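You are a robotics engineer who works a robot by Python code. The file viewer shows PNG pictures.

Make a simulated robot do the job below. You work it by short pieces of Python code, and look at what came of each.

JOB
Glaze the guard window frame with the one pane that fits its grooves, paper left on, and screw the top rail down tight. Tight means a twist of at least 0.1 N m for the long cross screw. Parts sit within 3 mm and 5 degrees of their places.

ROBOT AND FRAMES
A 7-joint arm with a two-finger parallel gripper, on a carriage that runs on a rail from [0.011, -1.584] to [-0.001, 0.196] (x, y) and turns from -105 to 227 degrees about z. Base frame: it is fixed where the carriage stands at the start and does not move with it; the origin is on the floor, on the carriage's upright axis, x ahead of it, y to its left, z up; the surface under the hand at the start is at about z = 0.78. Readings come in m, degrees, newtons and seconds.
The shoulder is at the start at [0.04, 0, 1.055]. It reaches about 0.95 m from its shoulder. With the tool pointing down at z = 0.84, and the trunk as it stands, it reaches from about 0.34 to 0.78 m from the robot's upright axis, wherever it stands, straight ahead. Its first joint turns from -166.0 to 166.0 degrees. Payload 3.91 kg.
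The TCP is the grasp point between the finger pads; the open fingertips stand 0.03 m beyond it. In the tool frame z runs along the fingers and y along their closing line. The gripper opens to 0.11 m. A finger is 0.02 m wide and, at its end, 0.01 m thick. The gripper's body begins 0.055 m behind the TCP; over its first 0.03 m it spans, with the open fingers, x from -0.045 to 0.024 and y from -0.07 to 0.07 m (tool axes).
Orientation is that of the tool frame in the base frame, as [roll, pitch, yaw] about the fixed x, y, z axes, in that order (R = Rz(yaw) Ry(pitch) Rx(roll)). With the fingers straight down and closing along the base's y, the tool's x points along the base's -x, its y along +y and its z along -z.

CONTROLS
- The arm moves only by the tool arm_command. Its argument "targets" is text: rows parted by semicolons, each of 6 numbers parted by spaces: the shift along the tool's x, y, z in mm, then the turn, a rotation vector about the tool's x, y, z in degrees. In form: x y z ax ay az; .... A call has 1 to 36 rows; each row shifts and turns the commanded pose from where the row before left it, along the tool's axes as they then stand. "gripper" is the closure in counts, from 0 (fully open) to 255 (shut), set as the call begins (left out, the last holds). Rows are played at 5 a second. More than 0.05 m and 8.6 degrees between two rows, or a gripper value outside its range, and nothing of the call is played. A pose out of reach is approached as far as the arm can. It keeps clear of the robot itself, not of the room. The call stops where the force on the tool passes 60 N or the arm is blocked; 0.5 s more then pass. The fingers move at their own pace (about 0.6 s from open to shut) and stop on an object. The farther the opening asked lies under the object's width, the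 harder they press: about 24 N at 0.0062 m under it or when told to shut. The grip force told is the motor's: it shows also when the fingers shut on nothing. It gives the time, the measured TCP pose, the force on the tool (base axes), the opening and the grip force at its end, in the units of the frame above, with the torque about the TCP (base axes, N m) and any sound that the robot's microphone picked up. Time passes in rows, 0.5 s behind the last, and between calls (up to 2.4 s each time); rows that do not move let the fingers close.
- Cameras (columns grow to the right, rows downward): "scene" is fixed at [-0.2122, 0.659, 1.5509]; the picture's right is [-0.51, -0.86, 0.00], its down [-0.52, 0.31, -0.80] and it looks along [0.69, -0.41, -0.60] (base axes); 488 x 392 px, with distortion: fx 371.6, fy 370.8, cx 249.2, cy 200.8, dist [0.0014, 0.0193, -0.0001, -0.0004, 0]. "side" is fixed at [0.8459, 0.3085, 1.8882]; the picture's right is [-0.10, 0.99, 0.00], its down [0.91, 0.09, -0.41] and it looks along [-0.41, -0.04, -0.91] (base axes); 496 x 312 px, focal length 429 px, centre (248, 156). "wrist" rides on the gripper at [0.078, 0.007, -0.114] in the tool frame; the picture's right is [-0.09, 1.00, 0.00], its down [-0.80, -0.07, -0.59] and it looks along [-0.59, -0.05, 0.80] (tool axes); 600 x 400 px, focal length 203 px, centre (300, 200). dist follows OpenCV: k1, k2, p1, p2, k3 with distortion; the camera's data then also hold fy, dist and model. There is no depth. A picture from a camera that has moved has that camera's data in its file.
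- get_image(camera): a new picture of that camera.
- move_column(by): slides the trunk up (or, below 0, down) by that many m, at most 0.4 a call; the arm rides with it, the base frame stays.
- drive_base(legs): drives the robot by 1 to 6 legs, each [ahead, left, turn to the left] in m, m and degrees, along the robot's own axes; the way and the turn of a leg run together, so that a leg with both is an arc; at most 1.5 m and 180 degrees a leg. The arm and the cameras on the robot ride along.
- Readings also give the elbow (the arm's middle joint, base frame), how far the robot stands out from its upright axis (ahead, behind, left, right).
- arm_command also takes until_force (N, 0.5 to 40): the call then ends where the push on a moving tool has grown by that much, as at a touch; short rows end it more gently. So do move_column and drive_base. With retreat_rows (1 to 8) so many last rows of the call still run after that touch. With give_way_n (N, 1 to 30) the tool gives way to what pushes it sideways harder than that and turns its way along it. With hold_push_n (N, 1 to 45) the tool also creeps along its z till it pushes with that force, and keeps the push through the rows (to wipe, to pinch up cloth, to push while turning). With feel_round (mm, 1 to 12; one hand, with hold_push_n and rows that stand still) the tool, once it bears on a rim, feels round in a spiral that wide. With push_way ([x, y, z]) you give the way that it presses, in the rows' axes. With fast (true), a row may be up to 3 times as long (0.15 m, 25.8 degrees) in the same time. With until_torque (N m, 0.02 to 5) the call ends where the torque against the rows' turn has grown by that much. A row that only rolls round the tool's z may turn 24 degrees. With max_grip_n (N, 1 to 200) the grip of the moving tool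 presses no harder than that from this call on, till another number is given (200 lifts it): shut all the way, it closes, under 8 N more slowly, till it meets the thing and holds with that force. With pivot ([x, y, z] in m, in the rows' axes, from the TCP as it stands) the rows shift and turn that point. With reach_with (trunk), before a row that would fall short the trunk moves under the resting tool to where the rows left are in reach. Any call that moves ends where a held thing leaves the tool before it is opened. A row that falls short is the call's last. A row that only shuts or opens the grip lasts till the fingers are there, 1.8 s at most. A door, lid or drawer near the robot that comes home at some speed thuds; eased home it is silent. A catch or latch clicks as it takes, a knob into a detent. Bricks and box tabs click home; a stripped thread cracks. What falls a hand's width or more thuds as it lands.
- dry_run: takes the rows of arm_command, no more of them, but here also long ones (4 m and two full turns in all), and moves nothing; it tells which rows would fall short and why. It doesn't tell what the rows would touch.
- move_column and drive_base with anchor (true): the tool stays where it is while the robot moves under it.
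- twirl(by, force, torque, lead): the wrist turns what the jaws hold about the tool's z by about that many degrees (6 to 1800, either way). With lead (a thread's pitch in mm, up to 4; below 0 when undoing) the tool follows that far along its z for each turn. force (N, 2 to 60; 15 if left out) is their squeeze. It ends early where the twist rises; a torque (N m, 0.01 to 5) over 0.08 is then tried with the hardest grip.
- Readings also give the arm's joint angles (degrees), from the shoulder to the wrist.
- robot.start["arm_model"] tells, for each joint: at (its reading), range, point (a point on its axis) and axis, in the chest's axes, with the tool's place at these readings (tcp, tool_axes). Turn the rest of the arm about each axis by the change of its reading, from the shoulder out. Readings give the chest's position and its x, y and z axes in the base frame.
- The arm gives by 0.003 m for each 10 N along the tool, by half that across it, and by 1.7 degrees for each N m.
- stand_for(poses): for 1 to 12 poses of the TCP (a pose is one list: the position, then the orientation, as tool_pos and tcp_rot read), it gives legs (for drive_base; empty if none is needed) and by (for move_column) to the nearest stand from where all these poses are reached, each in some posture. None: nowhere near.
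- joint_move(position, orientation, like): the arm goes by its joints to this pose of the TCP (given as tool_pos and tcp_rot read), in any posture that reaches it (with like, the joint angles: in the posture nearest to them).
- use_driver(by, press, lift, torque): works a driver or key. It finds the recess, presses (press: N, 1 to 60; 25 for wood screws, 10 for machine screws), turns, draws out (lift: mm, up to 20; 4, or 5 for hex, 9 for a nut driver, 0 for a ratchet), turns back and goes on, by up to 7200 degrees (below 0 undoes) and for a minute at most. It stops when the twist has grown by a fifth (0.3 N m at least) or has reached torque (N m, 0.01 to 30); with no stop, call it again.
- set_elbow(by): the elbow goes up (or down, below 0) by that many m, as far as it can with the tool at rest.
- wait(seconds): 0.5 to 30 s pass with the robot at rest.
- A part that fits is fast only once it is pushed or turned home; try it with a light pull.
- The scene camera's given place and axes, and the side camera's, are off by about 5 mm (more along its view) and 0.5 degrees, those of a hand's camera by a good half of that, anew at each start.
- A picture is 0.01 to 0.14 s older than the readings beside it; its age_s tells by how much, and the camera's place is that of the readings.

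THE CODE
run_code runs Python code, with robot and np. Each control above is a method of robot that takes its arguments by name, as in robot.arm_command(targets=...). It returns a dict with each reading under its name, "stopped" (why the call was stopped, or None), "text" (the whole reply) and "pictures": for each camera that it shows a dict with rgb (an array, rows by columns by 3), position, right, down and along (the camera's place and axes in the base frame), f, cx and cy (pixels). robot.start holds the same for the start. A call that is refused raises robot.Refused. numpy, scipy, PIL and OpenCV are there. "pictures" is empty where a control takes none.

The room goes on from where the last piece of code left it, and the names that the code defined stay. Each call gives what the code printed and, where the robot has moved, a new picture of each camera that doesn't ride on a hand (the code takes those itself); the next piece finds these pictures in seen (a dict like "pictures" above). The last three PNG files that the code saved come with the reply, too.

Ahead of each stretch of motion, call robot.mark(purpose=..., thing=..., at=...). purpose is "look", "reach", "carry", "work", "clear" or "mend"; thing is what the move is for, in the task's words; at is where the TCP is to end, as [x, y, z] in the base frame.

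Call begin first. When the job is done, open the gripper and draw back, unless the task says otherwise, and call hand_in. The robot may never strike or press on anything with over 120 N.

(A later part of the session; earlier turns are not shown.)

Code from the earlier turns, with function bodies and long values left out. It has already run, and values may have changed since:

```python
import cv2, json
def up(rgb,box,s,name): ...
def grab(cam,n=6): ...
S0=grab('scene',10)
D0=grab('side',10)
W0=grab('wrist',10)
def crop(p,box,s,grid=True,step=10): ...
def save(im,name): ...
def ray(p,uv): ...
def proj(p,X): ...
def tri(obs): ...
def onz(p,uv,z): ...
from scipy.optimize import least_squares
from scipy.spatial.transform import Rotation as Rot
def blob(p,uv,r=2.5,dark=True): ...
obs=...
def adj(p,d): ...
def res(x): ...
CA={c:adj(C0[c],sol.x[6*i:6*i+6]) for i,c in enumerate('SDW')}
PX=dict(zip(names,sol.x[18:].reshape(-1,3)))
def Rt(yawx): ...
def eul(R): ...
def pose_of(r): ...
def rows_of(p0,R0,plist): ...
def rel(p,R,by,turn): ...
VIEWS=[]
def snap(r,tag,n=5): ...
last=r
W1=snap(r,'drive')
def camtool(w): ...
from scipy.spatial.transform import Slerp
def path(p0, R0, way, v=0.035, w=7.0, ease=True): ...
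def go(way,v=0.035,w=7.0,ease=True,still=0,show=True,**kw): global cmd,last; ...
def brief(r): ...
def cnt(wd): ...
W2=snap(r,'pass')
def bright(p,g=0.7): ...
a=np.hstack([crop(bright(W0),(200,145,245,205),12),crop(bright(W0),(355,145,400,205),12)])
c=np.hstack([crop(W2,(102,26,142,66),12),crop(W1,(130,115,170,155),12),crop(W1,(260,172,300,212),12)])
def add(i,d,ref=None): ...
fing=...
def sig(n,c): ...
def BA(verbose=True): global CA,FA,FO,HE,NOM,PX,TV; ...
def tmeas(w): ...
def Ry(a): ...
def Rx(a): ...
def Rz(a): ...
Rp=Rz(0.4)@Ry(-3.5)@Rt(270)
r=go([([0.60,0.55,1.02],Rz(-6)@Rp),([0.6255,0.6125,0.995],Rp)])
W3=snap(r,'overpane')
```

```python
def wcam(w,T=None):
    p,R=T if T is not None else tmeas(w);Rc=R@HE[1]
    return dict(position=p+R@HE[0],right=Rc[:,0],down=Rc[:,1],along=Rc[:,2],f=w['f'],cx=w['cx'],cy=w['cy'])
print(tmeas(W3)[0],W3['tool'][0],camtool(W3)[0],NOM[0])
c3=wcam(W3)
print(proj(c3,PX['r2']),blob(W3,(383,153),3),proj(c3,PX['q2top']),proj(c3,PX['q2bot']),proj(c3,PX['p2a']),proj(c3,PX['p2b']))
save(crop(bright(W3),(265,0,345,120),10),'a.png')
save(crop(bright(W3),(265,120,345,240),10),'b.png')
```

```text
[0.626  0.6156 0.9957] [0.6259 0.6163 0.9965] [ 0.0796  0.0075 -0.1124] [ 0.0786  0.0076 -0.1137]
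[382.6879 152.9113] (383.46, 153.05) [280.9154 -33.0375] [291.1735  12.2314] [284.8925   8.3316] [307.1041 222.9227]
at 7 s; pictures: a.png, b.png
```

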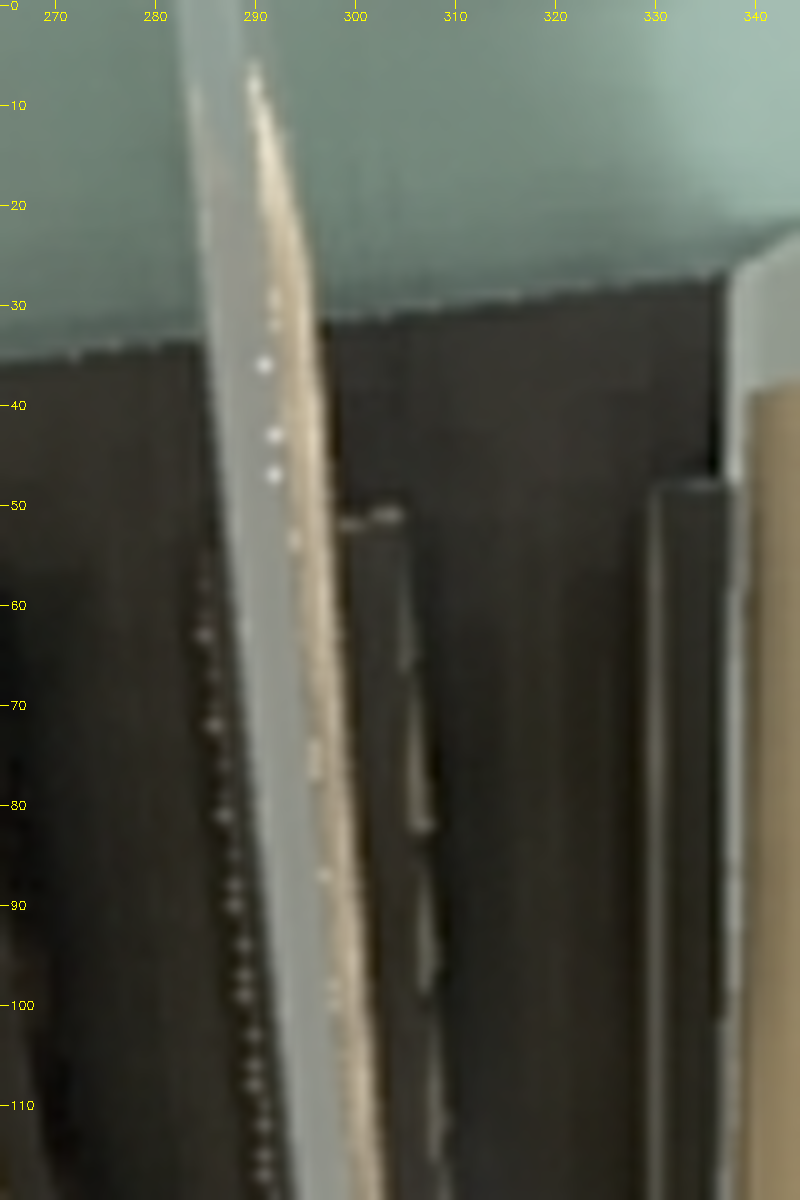

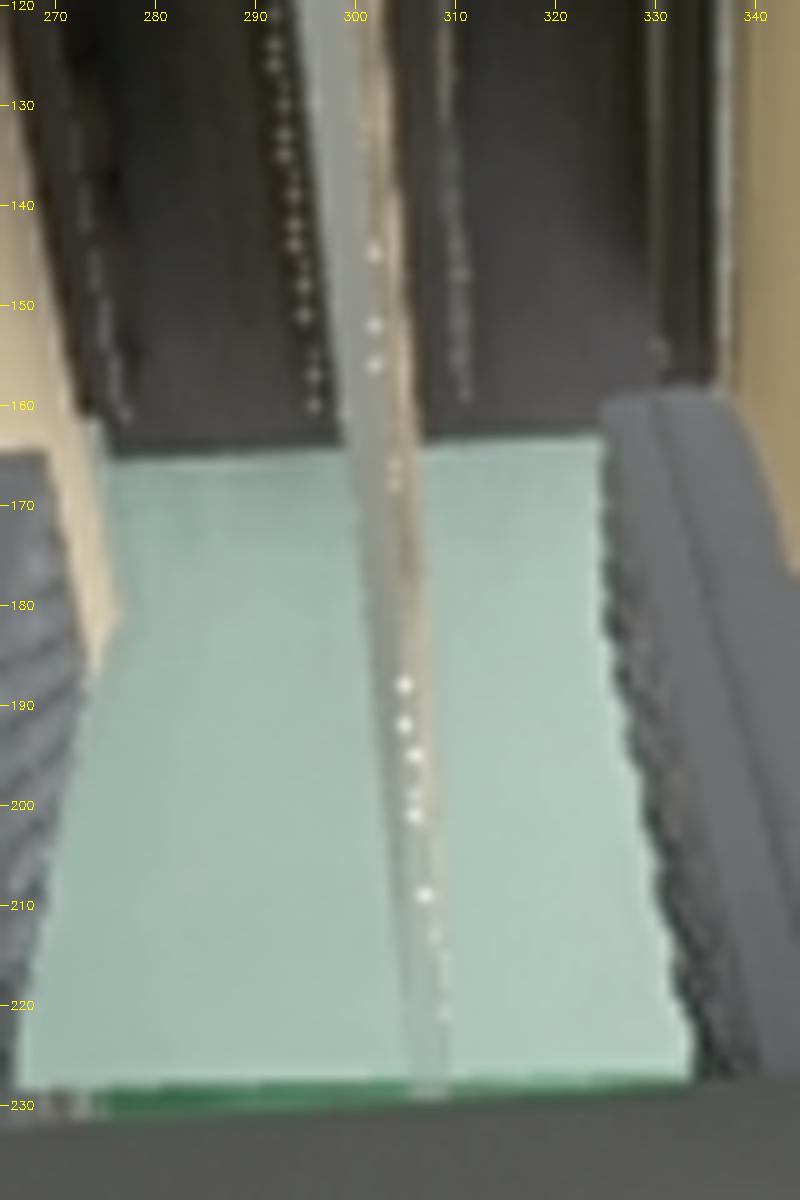

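```python
add(3,dict(r2=(383.46,153.05)))
BA(['postR','postL','r1','r2','p2a','p2b','q2top','q2bot'])
c3=CA[3]
for a,b in (((282.4,2),(288.6,2)),((285.3,35),(291.3,35)),((292.6,100),(297.8,100)),((298.9,160),(303.3,160)),((305.2,226),(309.4,226))):
    A,B=onz(c3,a,0.941),onz(c3,b,0.941);print((A+B)/2,np.linalg.norm(A-B))
print(onz(c3,(295.2,25),0.795),onz(c3,(306.8,172),0.795),onz(c3,(289.7,5.5),0.929))
```

```text
cost 28.738696498066936 n 280 HE [-0.8112  0.4766  1.5744] [-0.204  -0.1831  0.0372] sd [0.6027 0.3661 0.9447] a 0.00947627189602812 0.0009952236621297026
0 start [0.4534 0.0041 1.1143] [ 0.  -0.3 -0.1] [-0.09  0.    0.  ]
1 drive [0.4512 0.2005 1.1144] [0.  0.1 0.4] [ 0.04 -0.    0.  ]
2 pass [0.5151 0.3615 1.0604] [-0.3  0.4 -0.1] [ 0.07  0.05 -0.02]
3 overpane [0.6261 0.6158 0.9958] [ 0.1 -0.  -0.1] [-0.01 -0.02 -0.  ]
postR [0.5088 0.143  0.9618] sd [0.8 0.5 1.4] max res (0.2, 'S')
postL [0.5073 0.3734 0.9615] sd [0.6 0.6 1.3] max res (0.2, 'S')
r1 [0.4579 0.4511 0.8086] sd [0.7 0.7 1.7] max res (0.1, 'S')
r2 [0.5125 0.6759 0.8081] sd [0.7 1.  1.8] max res (0.2, '1')
p2a [0.6294 0.5158 0.9274] sd [1.2 1.4 1.9] max res (0.5, 'D')
p2b [0.6269 0.7069 0.927 ] sd [1.4 1.7 2.1] max res (0.5, 'D')
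q2bot [0.6373 0.5025 0.7833] sd [1.5 1.9 3. ] max res (0.5, '2')
q2top [0.628  0.5008 0.9415] sd [1.3 1.7 2. ] max res (0.6, 'D')
[0.628  0.5148 0.941 ] 0.003687320407985069
[0.6281 0.53   0.941 ] 0.0038356770406898556
[0.6274 0.5679 0.941 ] 0.0038972523538369445
[0.627  0.6169 0.941 ] 0.0039238298565895295
[0.6265 0.6982 0.941 ] 0.004738510925445092
[0.6337 0.5151 0.795 ] [0.6325 0.71   0.795 ] [0.6267 0.515  0.929 ]
at 7 s; pictures: none, as the robot has not moved
```

```python
cmd=[TV[3][0].copy(),TV[3][1].copy()]
Rp=Rz(0.45)@Ry(-3.2)@Rt(270)
Gp=np.array([0.6274,0.6113,0.936])
r=go([(Gp-Rp[:,2]*0.03,Rp),(Gp,Rp)],v=0.02,gripper=cnt(0.022))
W4=snap(r,'atpane');print(tmeas(W4)[0])
r=go([(Gp,Rp)],still=2,gripper=255)
W5=snap(r,'panegrip');print(tmeas(W5)[0])
save(np.hstack([crop(bright(W4),(240,0,360,240),5,step=20),crop(bright(W5),(240,0,360,240),5,step=20)]),'a.png')
```

```text
t 8.2 pos [0.6264 0.61   0.9362] d(mm) [-1.  -1.3  0.2] drot [ 0.2   0.1  -0.15] F [-0.4, 0.5, 0.1] T [0.01, 0.01, 0.0] w 0.0216 g 0.0 stop None 
[0.6273 0.61   0.9356]
t 9.2 pos [0.6269 0.6101 0.9363] d(mm) [-0.5 -1.2  0.3] drot [-0.1   0.1  -0.15] F [1.5, -1.3, 0.7] T [0.09, -0.07, 0.02] w 0.0035 g 23.8 stop None 
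[0.6277 0.6102 0.9358]
at 9 s; pictures: scene, side, a.png
```

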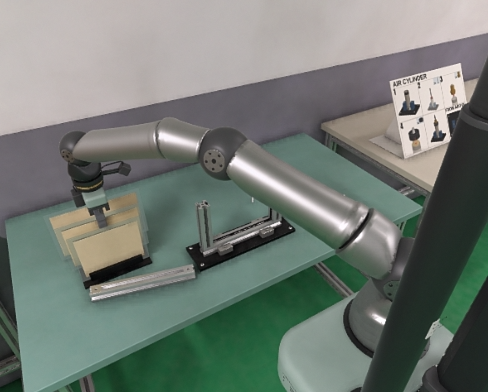

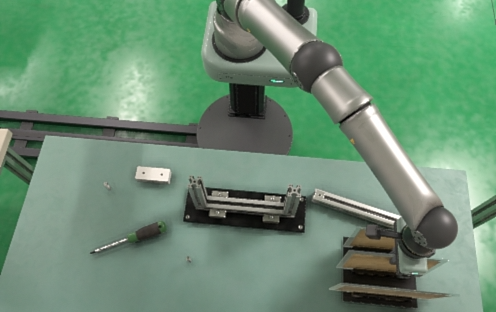

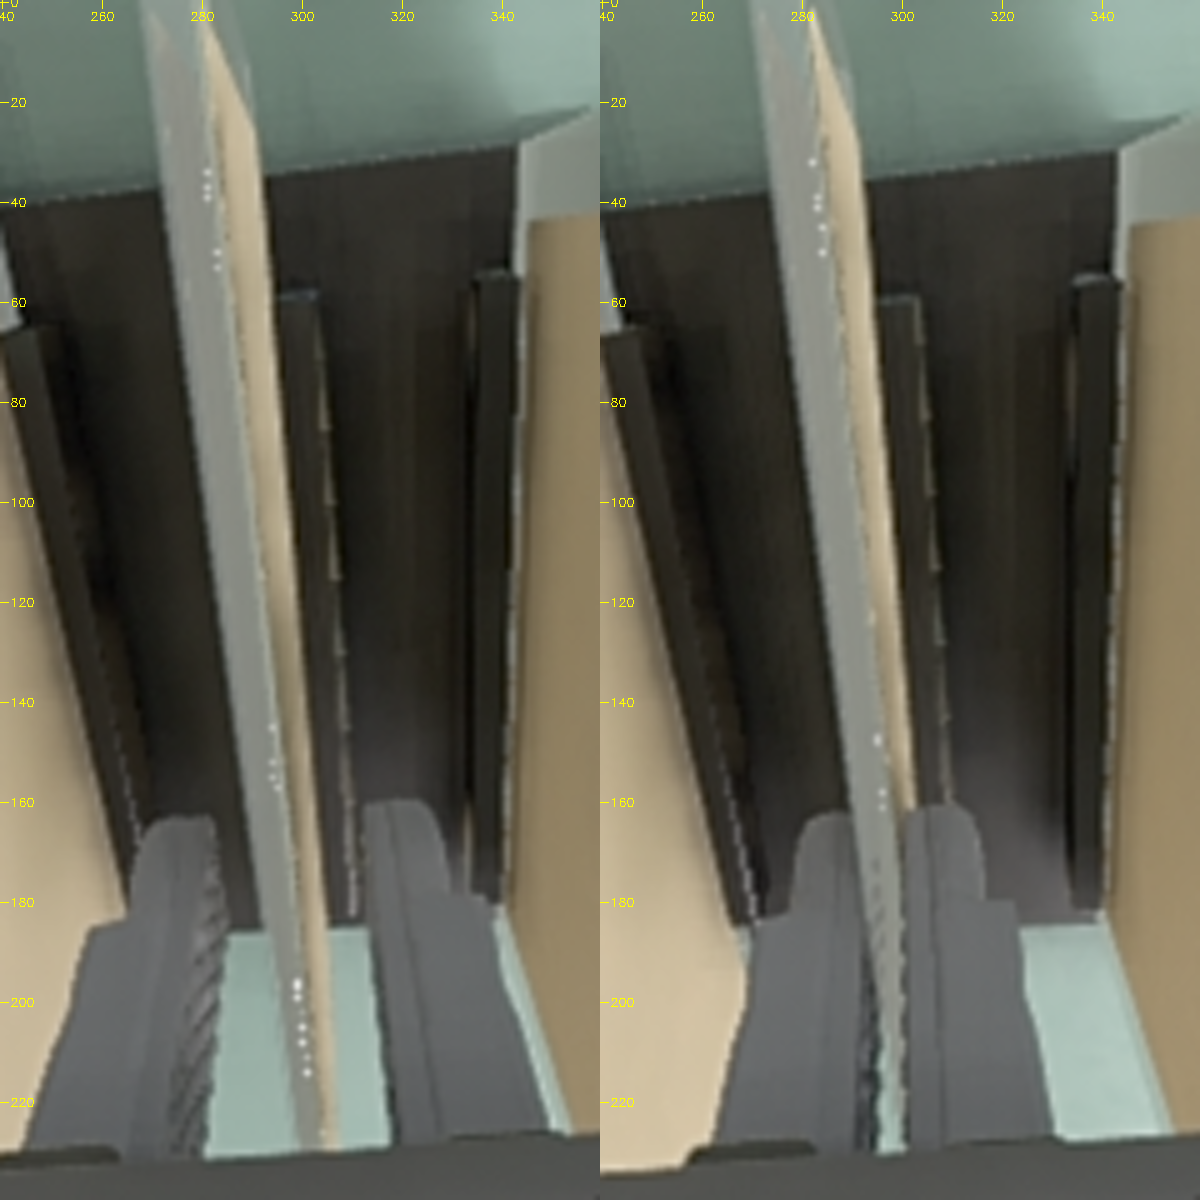

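```python
Rf=Rz(0.37)@Rt(270)
FC=(PX['postR']+PX['postL'])/2
way=[(Gp-Rp[:,2]*0.05,Rp),([0.617,0.54,1.06],Rp),([0.59,0.42,1.128],Rz(0.4)@Ry(-1.5)@Rt(270)),([FC[0],FC[1]-0.0005,1.132],Rf)]
pl=path(cmd[0],cmd[1],way,0.028);print(len(pl),robot.dry_run(targets=rows_of(cmd[0],cmd[1],pl))['text'])
robot.mark(purpose='carry',thing='middle pane',at=[float(FC[0]),float(FC[1]),0.965])
r=go(way,v=0.028,still=2)
W6=snap(r,'overframe',8);print(tmeas(W6)[0],r['joint angles'])
S6=grab('scene',8);D6=grab('side',8)
save(crop(bright(W6),(240,0,360,240),5,step=20),'a.png')
save(crop(bright(S6),(170,90,310,260),7),'b.png')
```

```text
19 every row is in reach
t 11.7 pos [0.606  0.4875 1.1016] d(mm) [0. 0. 0.] drot [0. 0. 0.] F [-0.7, -0.5, 1.4] T [0.04, -0.02, 0.01] w 0.0 g 19.9 stop stopped in row 10: the held thing left the tool; the commanded pose is now the measured one 
[0.6078 0.4887 1.1005] [-19.7, 40.2, 14.9, 59.5, -10.9, 79.3, -57.5]
at 12 s; pictures: scene, side, a.png, b.png
```

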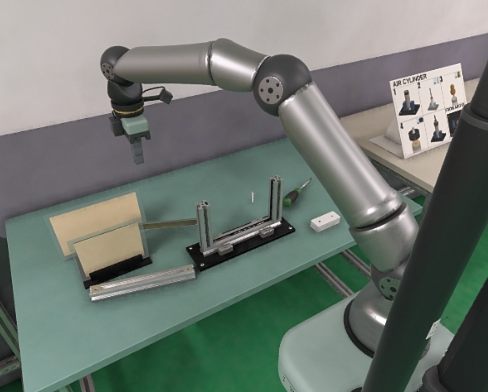

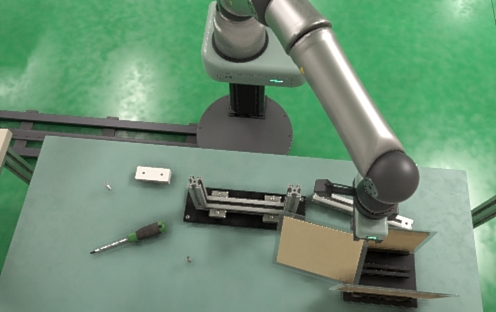

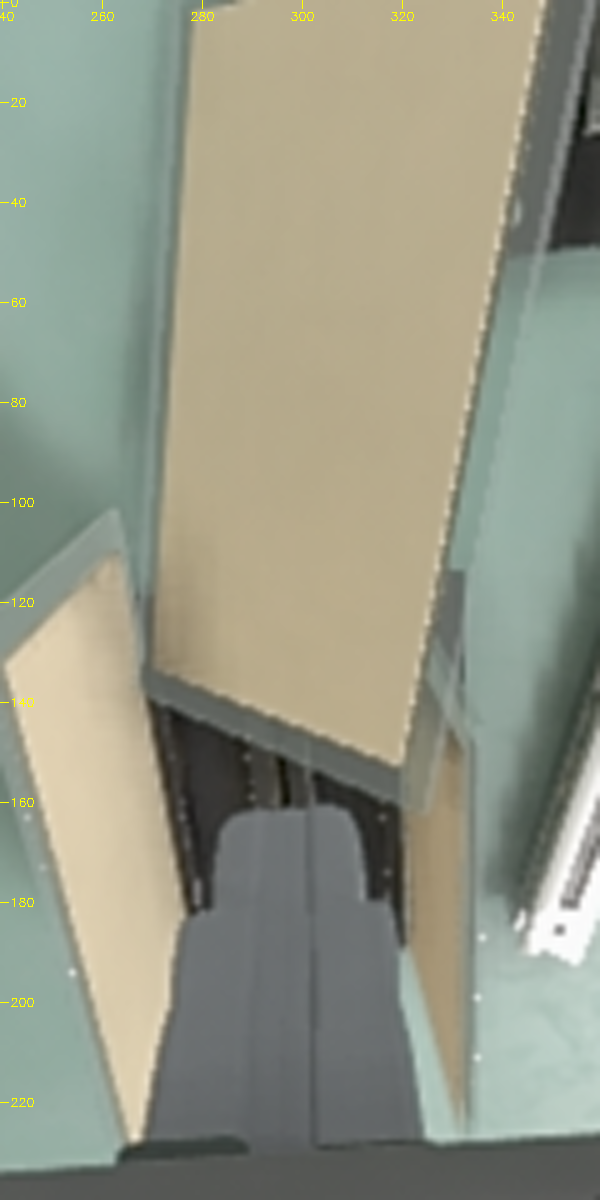

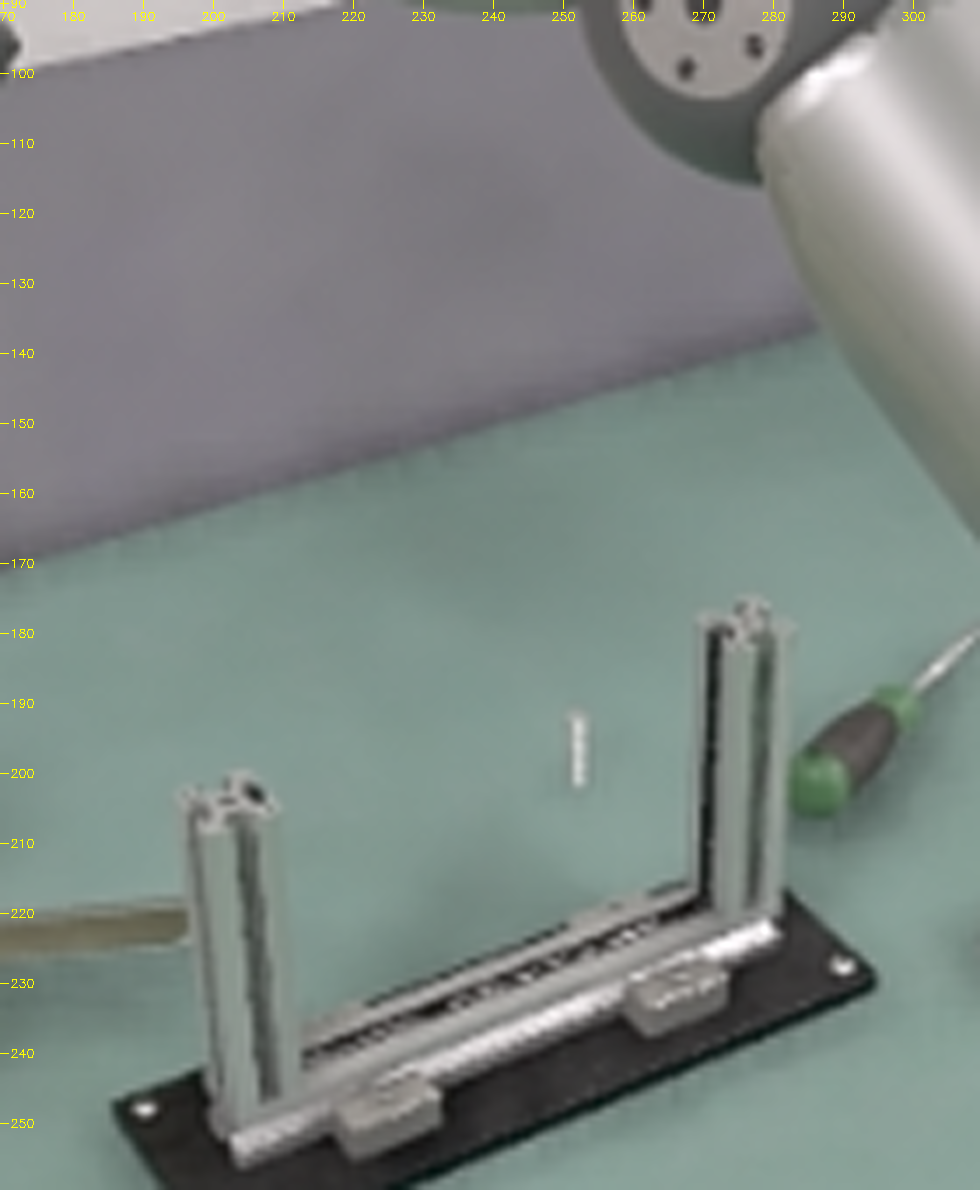

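```python
print(last['text'])
save(crop(bright(W6),(150,0,450,240),4,step=20),'a.png')
save(crop(bright(S6),(40,180,230,310),7),'b.png')
save(crop(bright(D6),(260,175,470,312),7),'c.png')
```

```text
time: 11.7
tool_pos: [0.606, 0.4875, 1.1016]
tcp_rot: [-177.5, 0.2, -89.6]
ft_force: [-0.7, -0.5, 1.4]
ft_torque: [0.04, -0.02, 0.01]
width: 0.0
grasp_force: 19.9
joint angles: [-19.7, 40.2, 14.9, 59.5, -10.9, 79.3, -57.5]
elbow: [0.2936, 0.2999, 1.3217]
joints allow a turn about the tool's z of: [250.0, -130.0]
trunk travel left (down, up): [-0.5, 0.09]
robot x, y, heading: [-0.0035, 0.2024, 0.2]
stands out: [0.664, 0.209, 0.343, 1.992]
chest position: [-0.0014, 0.1963, 1.0542]
chest axes: [[1.0, 0.0015, 0.0008], [-0.0015, 1.0, 0.001], [-0.0008, -0.001, 1.0]]
heard: thud
stopped in row 10: the held thing left the tool; the commanded pose is now the measured one
at 12 s; pictures: a.png, b.png, c.png
```

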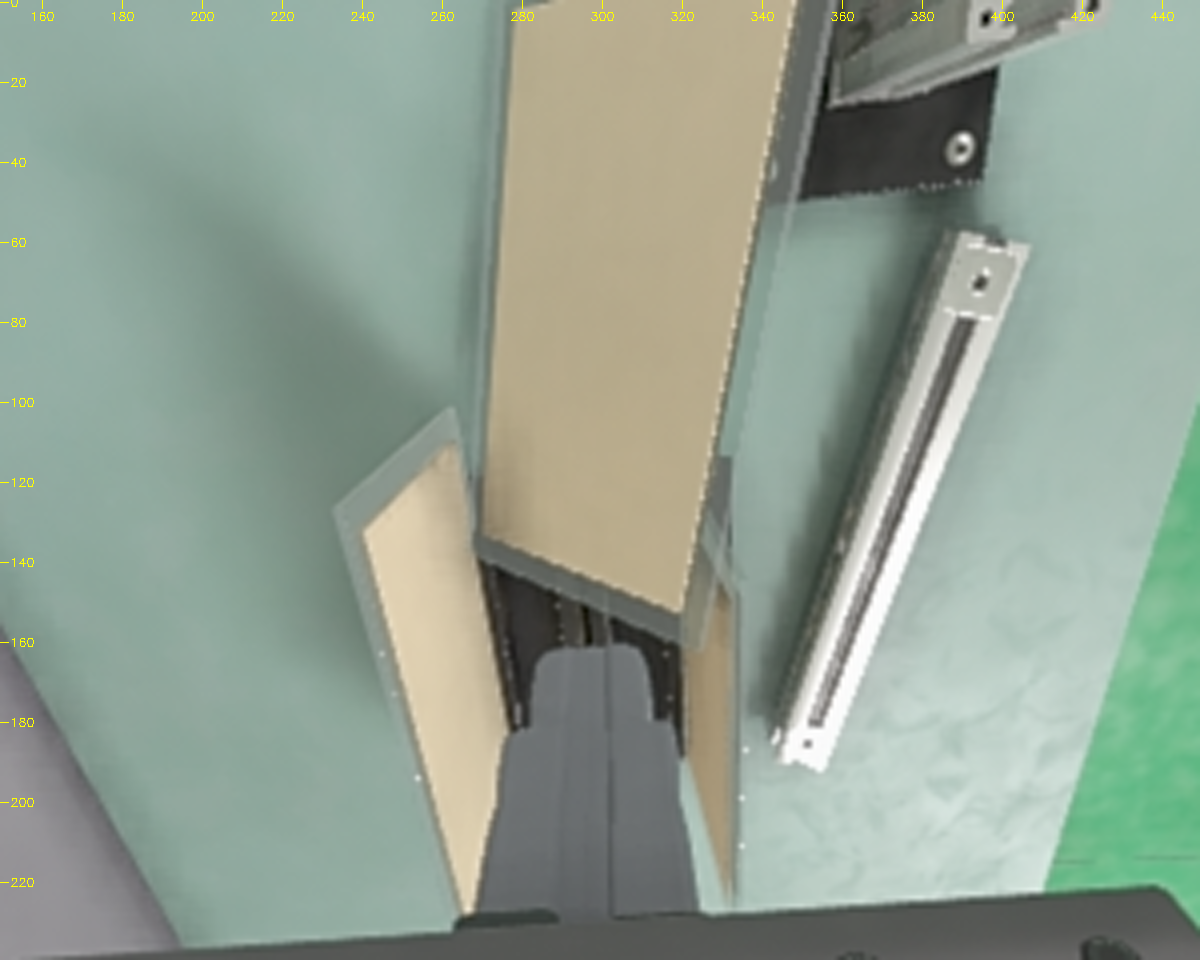

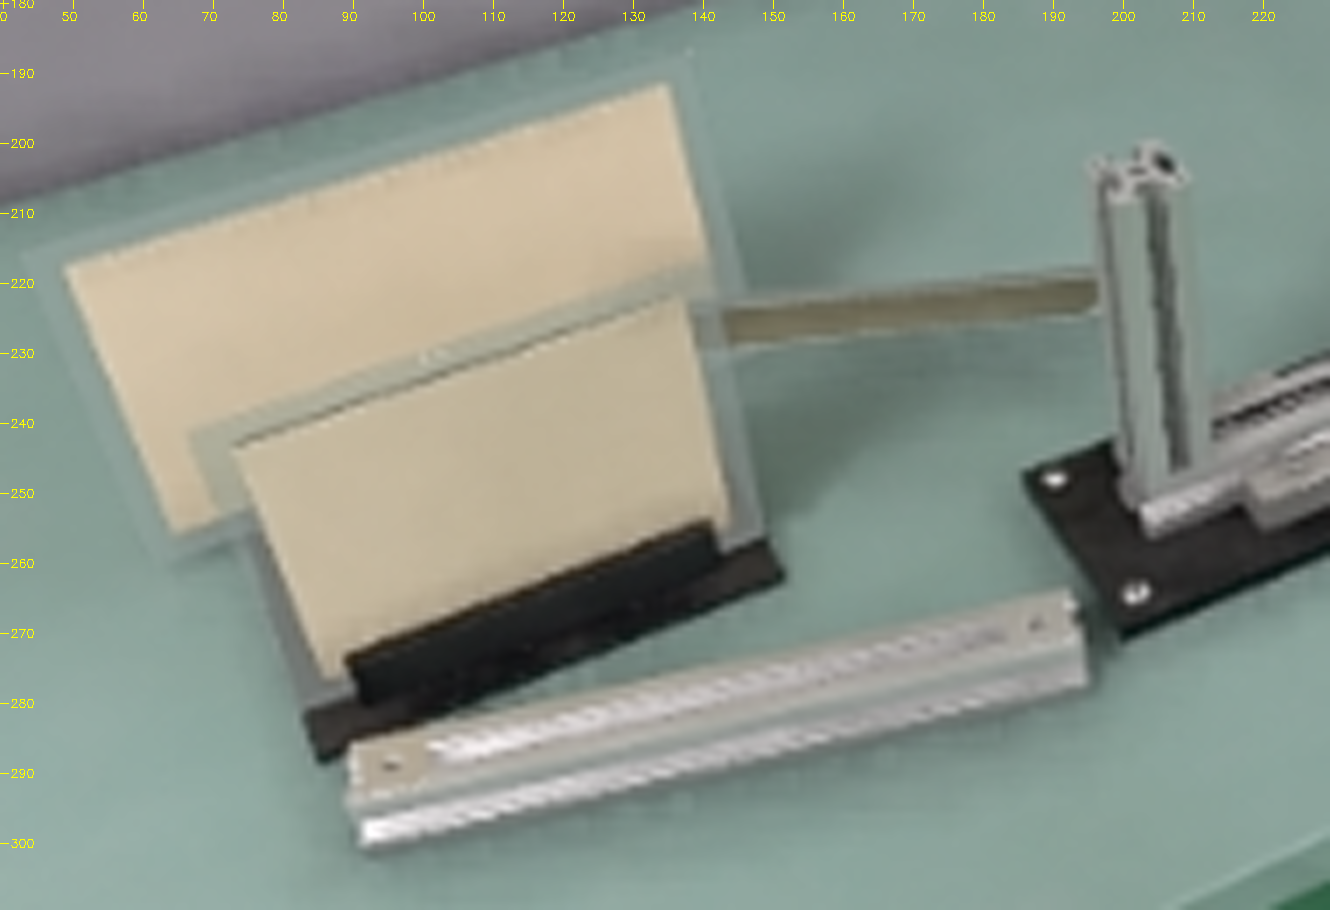

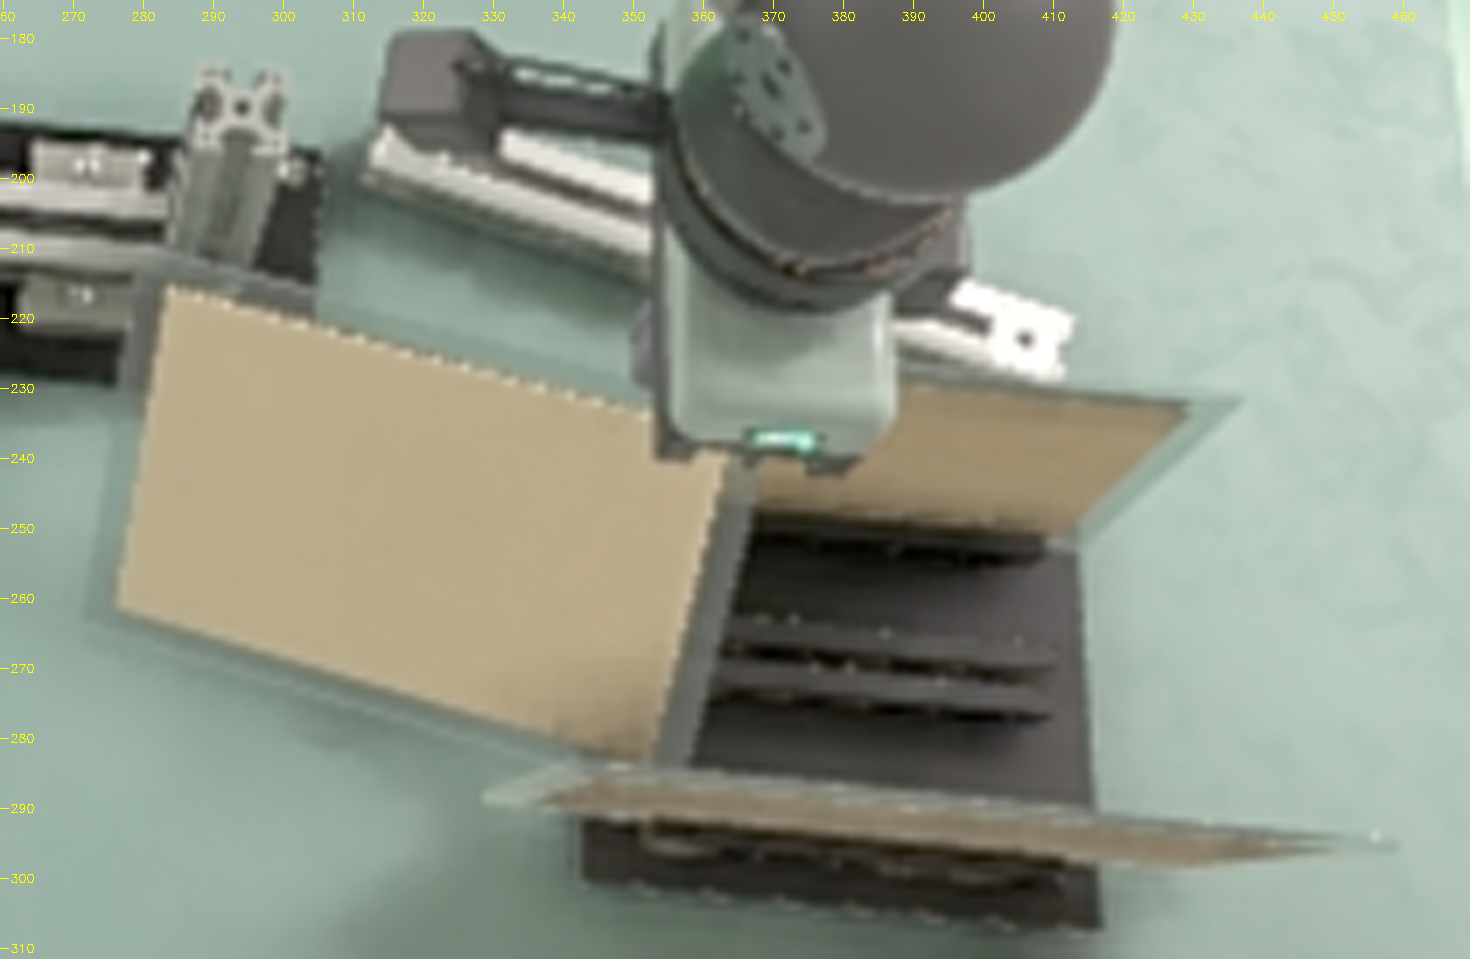

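```python
D7=grab('side',8);W7=grab('wrist',8);S7=grab('scene',8)
print(np.abs(D7['f32']-D6['f32'])[205:290,265:370].max(),np.abs(W7['f32']-W6['f32'])[0:160,260:360].max())
add(6,dict(r1=(394.6,70.2),r2=(351.3,185.3)),2.5);add(6,dict(b3=(389.5,36.6)))
add(6,dict(Lmp=(423,1.5)));obs['Lmp'].pop(6)
add(6,dict(Lpp=(396,4.2)),2.5)
BA(['postR','postL','r1','r2'])
def edge_pts(p,a,b,n=14,half=3.0,chan=lambda f:f[...,0]-f[...,2]):
    g=chan(p['f32']).astype(np.float32);a=np.array(a,float);b=np.array(b,float)
    d=(b-a)/np.linalg.norm(b-a);nn=np.array([-d[1],d[0]]);out=[]
    s=np.arange(-half,half+1e-6,0.1)
    for t in np.linspace(0,1,n):
        c=a+(b-a)*t;pr=0
        for o in(-1,0,1):
            Q=c+o*d+s[:,None]*nn
            pr=pr+cv2.remap(g,Q[None,:,0].astype(np.float32),Q[None,:,1].astype(np.float32),cv2.INTER_CUBIC)[0]
        gr=np.abs(np.gradient(cv2.GaussianBlur(pr[None],(0,0),3)[0]));k=gr.argmax();w=np.clip(gr-0.6*gr[k],0,None)
        out.append(c+nn*(w*s).sum()/w.sum())
    return np.array(out)
# paper edges on the upper face: top, bottom, left(-y), right(+y)
E=[('D','top',edge_pts(D7,(287,216.2),(348,232.3))),('D','bot',edge_pts(D7,(279,262.5),(338,280))),('D','left',edge_pts(D7,(282.7,219),(276.3,258))),('D','right',edge_pts(D7,(362.3,244),(353.3,281))),
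(6,'top',edge_pts(W7,(348,5),(321.3,148))),(6,'bot',edge_pts(W7,(277.6,8),(270.3,128))),(6,'right',edge_pts(W7,(274,134.8),(316,151.5)))]
PW=0.191
def pres(x):
    R=Rot.from_rotvec(x[3:6]).as_matrix();c=x[:3];h=x[6];w=x[7];r=[(w-PW)/0.001*0.5]
    cor={'top':[(-1,1),(1,1)],'bot':[(-1,-1),(1,-1)],'left':[(-1,-1),(-1,1)],'right':[(1,-1),(1,1)]}
    for cam,e,Q in E:
        A,B=[proj(CA[cam],c+R@np.array([0,sy*w/2,sz*h/2])) for sy,sz in cor[e]]
        d=(B-A)/np.linalg.norm(B-A);r+=list((Q-A)@np.array([-d[1],d[0]]))
    return np.array(r)
s=least_squares(pres,np.r_[0.6,0.46,0.84,Rot.from_matrix(Rz(-10)@Ry(-50)).as_rotvec(),0.13,0.191],x_scale=0.01)
print(s.x,np.sqrt(np.mean(s.fun**2)))
Rq=Rot.from_rotvec(s.x[3:6]).as_matrix();Cq=s.x[:3]-Rq[:,0]*0.0022;print(Rq,Cq)
for sy in(-1,0,1):
    for sz in(-1,1): print(sy,sz,Cq+Rq@np.array([0,sy*0.109,sz*0.079]))
for cam,im,box,nm in(('S',S7,(120,195,220,255),'a.png'),('D',D7,(260,200,380,300),'b.png'),(6,W7,(240,0,380,180),'c.png')):
    sc=10 if cam!=6 else 7
    I=crop(bright(im),box,sc)
    for w,h,col in((0.109,0.079,(255,0,0)),(s.x[7]/2,s.x[6]/2,(0,0,255))):
        Q=np.array([proj(CA[cam],Cq+Rq@np.array([0.002,a*w,b*h])) for a,b in((-1,-1),(1,-1),(1,1),(-1,1))])
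        cv2.polylines(I,[((Q-box[:2]+0.5)*sc).astype(np.int32)],True,col,1)
    save(I,nm)
```

```text
1.625 3.0
cost 30.88951219295667 n 306 HE [-0.2933  1.412   0.6744] [-0.175  -0.185   0.0092] sd [0.5388 0.342  0.8887] a 0.009501772512245541 0.0010904767771143852
0 start [0.4532 0.0046 1.1146] [ 0.1 -0.3 -0.1] [-0.1  -0.   -0.01]
1 drive [0.4509 0.201  1.1146] [-0.   0.1  0.3] [ 0.02 -0.01 -0.01]
2 pass [0.5146 0.362  1.0607] [-0.3  0.8 -0.2] [ 0.06  0.06 -0.03]
3 overpane [0.6255 0.6157 0.9962] [0.1 0.1 0. ] [ 0.01 -0.01 -0.01]
4 atpane [0.6268 0.6098 0.9359] [-0. -0. -0.] [ 0. -0.  0.]
5 panegrip [0.6272 0.61   0.9361] [ 0.  0. -0.] [0. 0. 0.]
6 overframe [0.6075 0.488  1.1009] [ 0.2 -0.5  0.1] [-0.01  0.    0.06]
postR [0.5083 0.1434 0.9624] sd [0.7 0.5 1.3] max res (0.2, 'S')
postL [0.5067 0.3737 0.9619] sd [0.5 0.5 1.2] max res (0.2, 'S')
r1 [0.4573 0.4515 0.8088] sd [0.5 0.6 1.5] max res (0.1, 'S')
r2 [0.5118 0.6759 0.8083] sd [0.6 0.9 1.7] max res (0.2, '6')
[ 0.613   0.4472  0.8537  0.0563 -0.7775 -0.2566  0.1343  0.1922] 0.13268465369699933
[[ 0.6832  0.208  -0.7   ]
 [-0.2494  0.9674  0.0441]
 [ 0.6863  0.1444  0.7128]] [0.6115 0.4477 0.8522]
-1 -1 [0.6441 0.3388 0.7801]
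-1 1 [0.5336 0.3458 0.8928]
0 -1 [0.6668 0.4442 0.7959]
0 1 [0.5562 0.4512 0.9085]
1 -1 [0.6895 0.5497 0.8116]
1 1 [0.5789 0.5567 0.9242]
at 12 s; pictures: a.png, b.png, c.png
```

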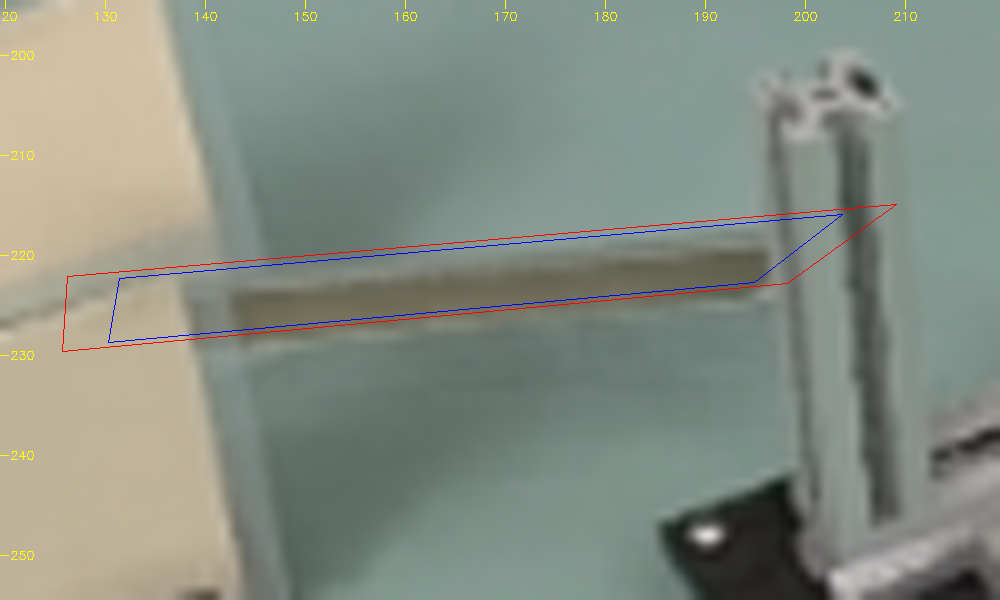

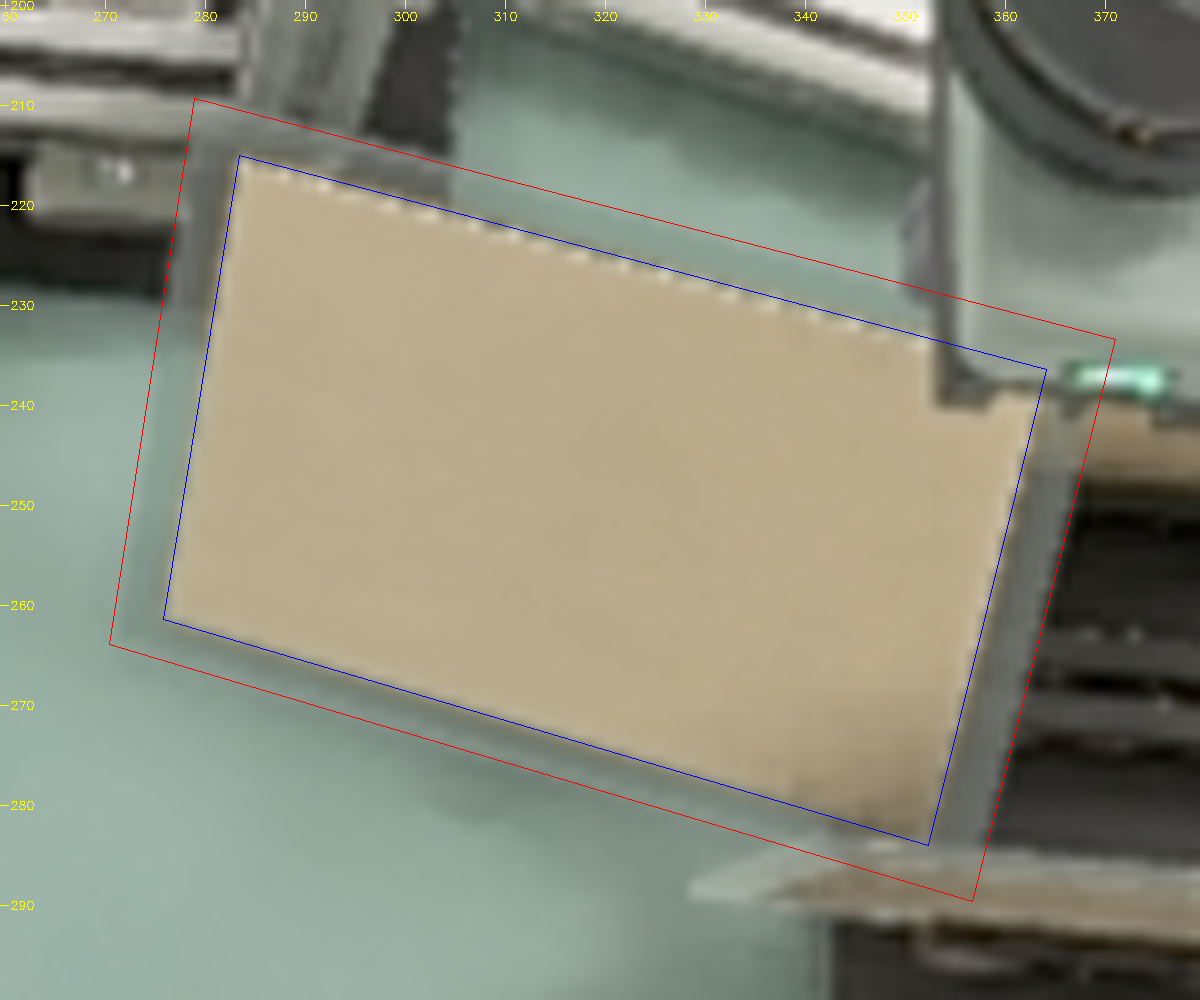

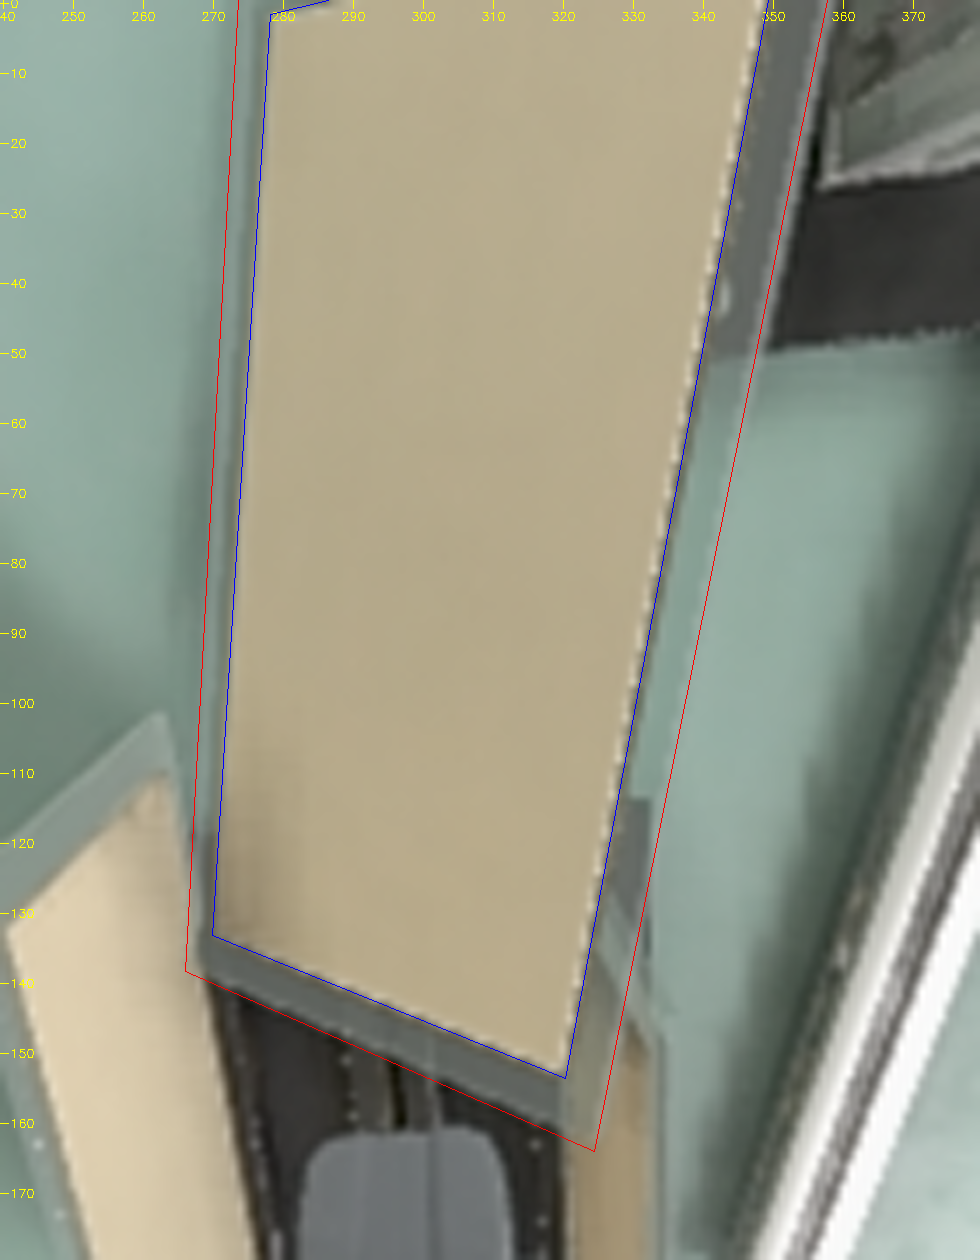

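```python
def box(c,R,h): return (np.array(c,float),np.array(R,float),np.array(h,float))
I3=np.eye(3)
OB={'postL':box([0.5067,0.3737,0.87],I3,[0.015,0.015,0.092]),'postR':box([0.5083,0.1434,0.87],I3,[0.015,0.015,0.092]),
'pane1':box([0.573,0.611,0.862],Ry(-4),[0.005,0.091,0.08]),'pane3':box([0.696,0.612,0.862],Ry(3),[0.003,0.126,0.08]),
'rack':box([0.635,0.612,0.795],I3,[0.075,0.075,0.017]),'rail':box([0.4845,0.5637,0.794],Rz(-13.65),[0.015,0.131,0.015]),'table':box([0.6,0.3,0.678],I3,[0.4,0.8,0.1])}
def dist(P,b):
    c,R,h=b;q=np.abs((P-c)@R)-h;return (np.linalg.norm(np.clip(q,0,None),axis=1)+np.clip(q.max(1),None,0)).min()
def grid(x,y,z,s=0.006):
    return np.stack(np.meshgrid(*[np.linspace(a,b,max(2,int((b-a)/s)+1)) for a,b in(x,y,z)]),-1).reshape(-1,3)
def hand(wd):
    cam=HE[0]+grid((-0.022,0.022),(-0.022,0.022),(-0.03,0.002))@HE[1].T
    return dict(fing=np.r_[grid((-.01,.01),(wd/2,wd/2+.017),(-.055,.03)),grid((-.01,.01),(-wd/2-.017,-wd/2),(-.055,.03))],body=grid((-.045,.024),(-.07,.07),(-.13,-.055),0.01),cam=cam)
def check(pl,parts,obst):
    for k,Pn in parts.items():
        print(k,{o:int(1000*min(dist(p+Pn@R.T,b) for p,R in pl)) for o,b in obst.items()})
Rg=np.c_[-Rq[:,1],np.cross(-Rq[:,2],-Rq[:,1]),-Rq[:,2]]
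DEP=0.012
Gq=Cq+Rq[:,2]*(0.079-DEP)+Rq[:,1]*0.002
cmd=[TV[6][0].copy(),TV[6][1].copy()]
pre=Gq-Rg[:,2]*0.075
def mixR(A,B,t): return Slerp([0,1],Rot.from_matrix([A,B]))(t).as_matrix()
way=[([0.53,0.463,1.02],mixR(cmd[1],Rg,0.75)),(pre,Rg)]
pl=path(cmd[0],cmd[1],way+[(Gq,Rg)],0.03,6)
O2=dict(OB);O2['pane2']=box(Cq,Rq,[0.002,0.108,0.079])
check(pl,hand(0.03),O2);print(Gq,pre,robot.dry_run(targets=rows_of(cmd[0],cmd[1],pl))['text'])
Rf=Rz(0.40)@Rt(270)
lift=[(Gq+[0.002,0,0.03],Rg),([0.59,0.45,1.02],mixR(Rg,Rf,0.55)),([0.575,0.41,1.115],Rf),([0.5075,0.2605,1.125],Rf)]
pl2=path(Gq,Rg,lift,0.02,4)
pp=grid((-0.106,0.110),(-0.002,0.002),(-DEP,0.158-DEP))
check(pl2[2:],dict(hand(0.004),pane=pp),OB);print(len(pl2),robot.dry_run(targets=rows_of(cmd[0],cmd[1],pl[::2]+[pl[-1]]+pl2[::2]))['text'])
```

```text
fing {'postL': 49, 'postR': 278, 'pane1': 51, 'pane3': 91, 'rack': 82, 'rail': 87, 'table': 77, 'pane2': 6}
body {'postL': 36, 'postR': 259, 'pane1': 32, 'pane3': 124, 'rack': 113, 'rail': 78, 'table': 109, 'pane2': 42}
cam {'postL': 6, 'postR': 188, 'pane1': 158, 'pane3': 243, 'rack': 225, 'rail': 138, 'table': 156, 'pane2': 85}
[0.565  0.4526 0.9002] [0.5125 0.4559 0.9537] every row is in reach
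fing {'postL': 59, 'postR': 161, 'pane1': 53, 'pane3': 90, 'rack': 121, 'rail': 139, 'table': 129}
body {'postL': 46, 'postR': 231, 'pane1': 53, 'pane3': 140, 'rack': 152, 'rail': 128, 'table': 158}
cam {'postL': 35, 'postR': 196, 'pane1': 169, 'pane3': 245, 'rack': 256, 'rail': 185, 'table': 207}
pane {'postL': 16, 'postR': 16, 'pane1': 12, 'pane3': 4, 'rack': 32, 'rail': 154, 'table': 40}
23 every row is in reach
at 12 s; pictures: scene, side
```

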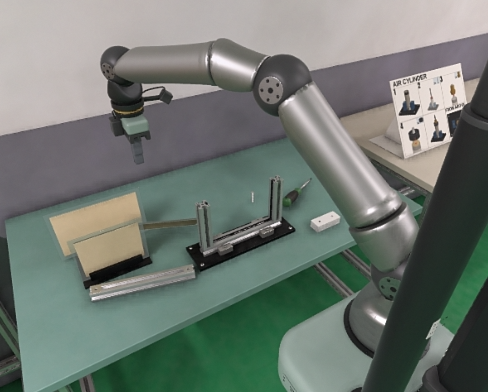

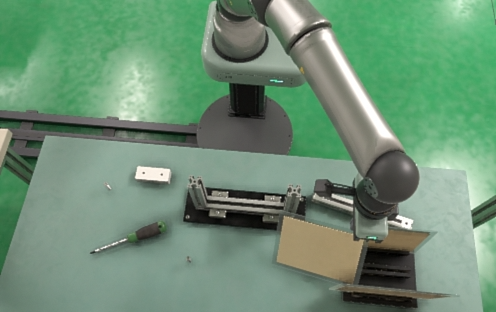

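```python
DEP=0.010
Gq=Cq+Rq[:,2]*(0.079-DEP)+Rq[:,1]*0.005
pre=Gq-Rg[:,2]*0.065
robot.mark(purpose='mend',thing='fallen middle pane',at=[float(v) for v in Gq])
r=go([([0.535,0.465,1.02],mixR(cmd[1],Rg,0.75)),(pre,Rg)],v=0.03,w=6,gripper=cnt(0.032))
W8=snap(r,'prefallen');print(tmeas(W8)[0],r['joint angles'])
c=wcam(W8)
I=crop(bright(W8),(150,0,450,240),4,step=20)
for xx in(-0.002,0.002):
    Q=np.array([proj(c,Cq+Rq@np.array([xx,a*0.108,b*0.079])) for a,b in((-1,-1),(1,-1),(1,1),(-1,1))])
    cv2.polylines(I,[((Q-(150,0)+0.5)*4).astype(np.int32)],True,(255,0,0),1)
save(I,'a.png');save(crop(bright(W8),(0,0,600,400),2,step=50),'b.png')
```

```text
t 14.1 pos [0.5183 0.4593 0.9461] d(mm) [-0.5  0.8 -2.3] drot [ 0.06 -0.2   0.21] F [0.1, 0.5, -0.9] T [-0.07, -0.03, 0.04] w 0.0323 g 0.0 stop None 
[0.5176 0.4595 0.9463] [-68.2, 32.0, -35.3, 120.5, -93.4, 12.7, 57.7]
at 14 s; pictures: scene, side, a.png, b.png
```

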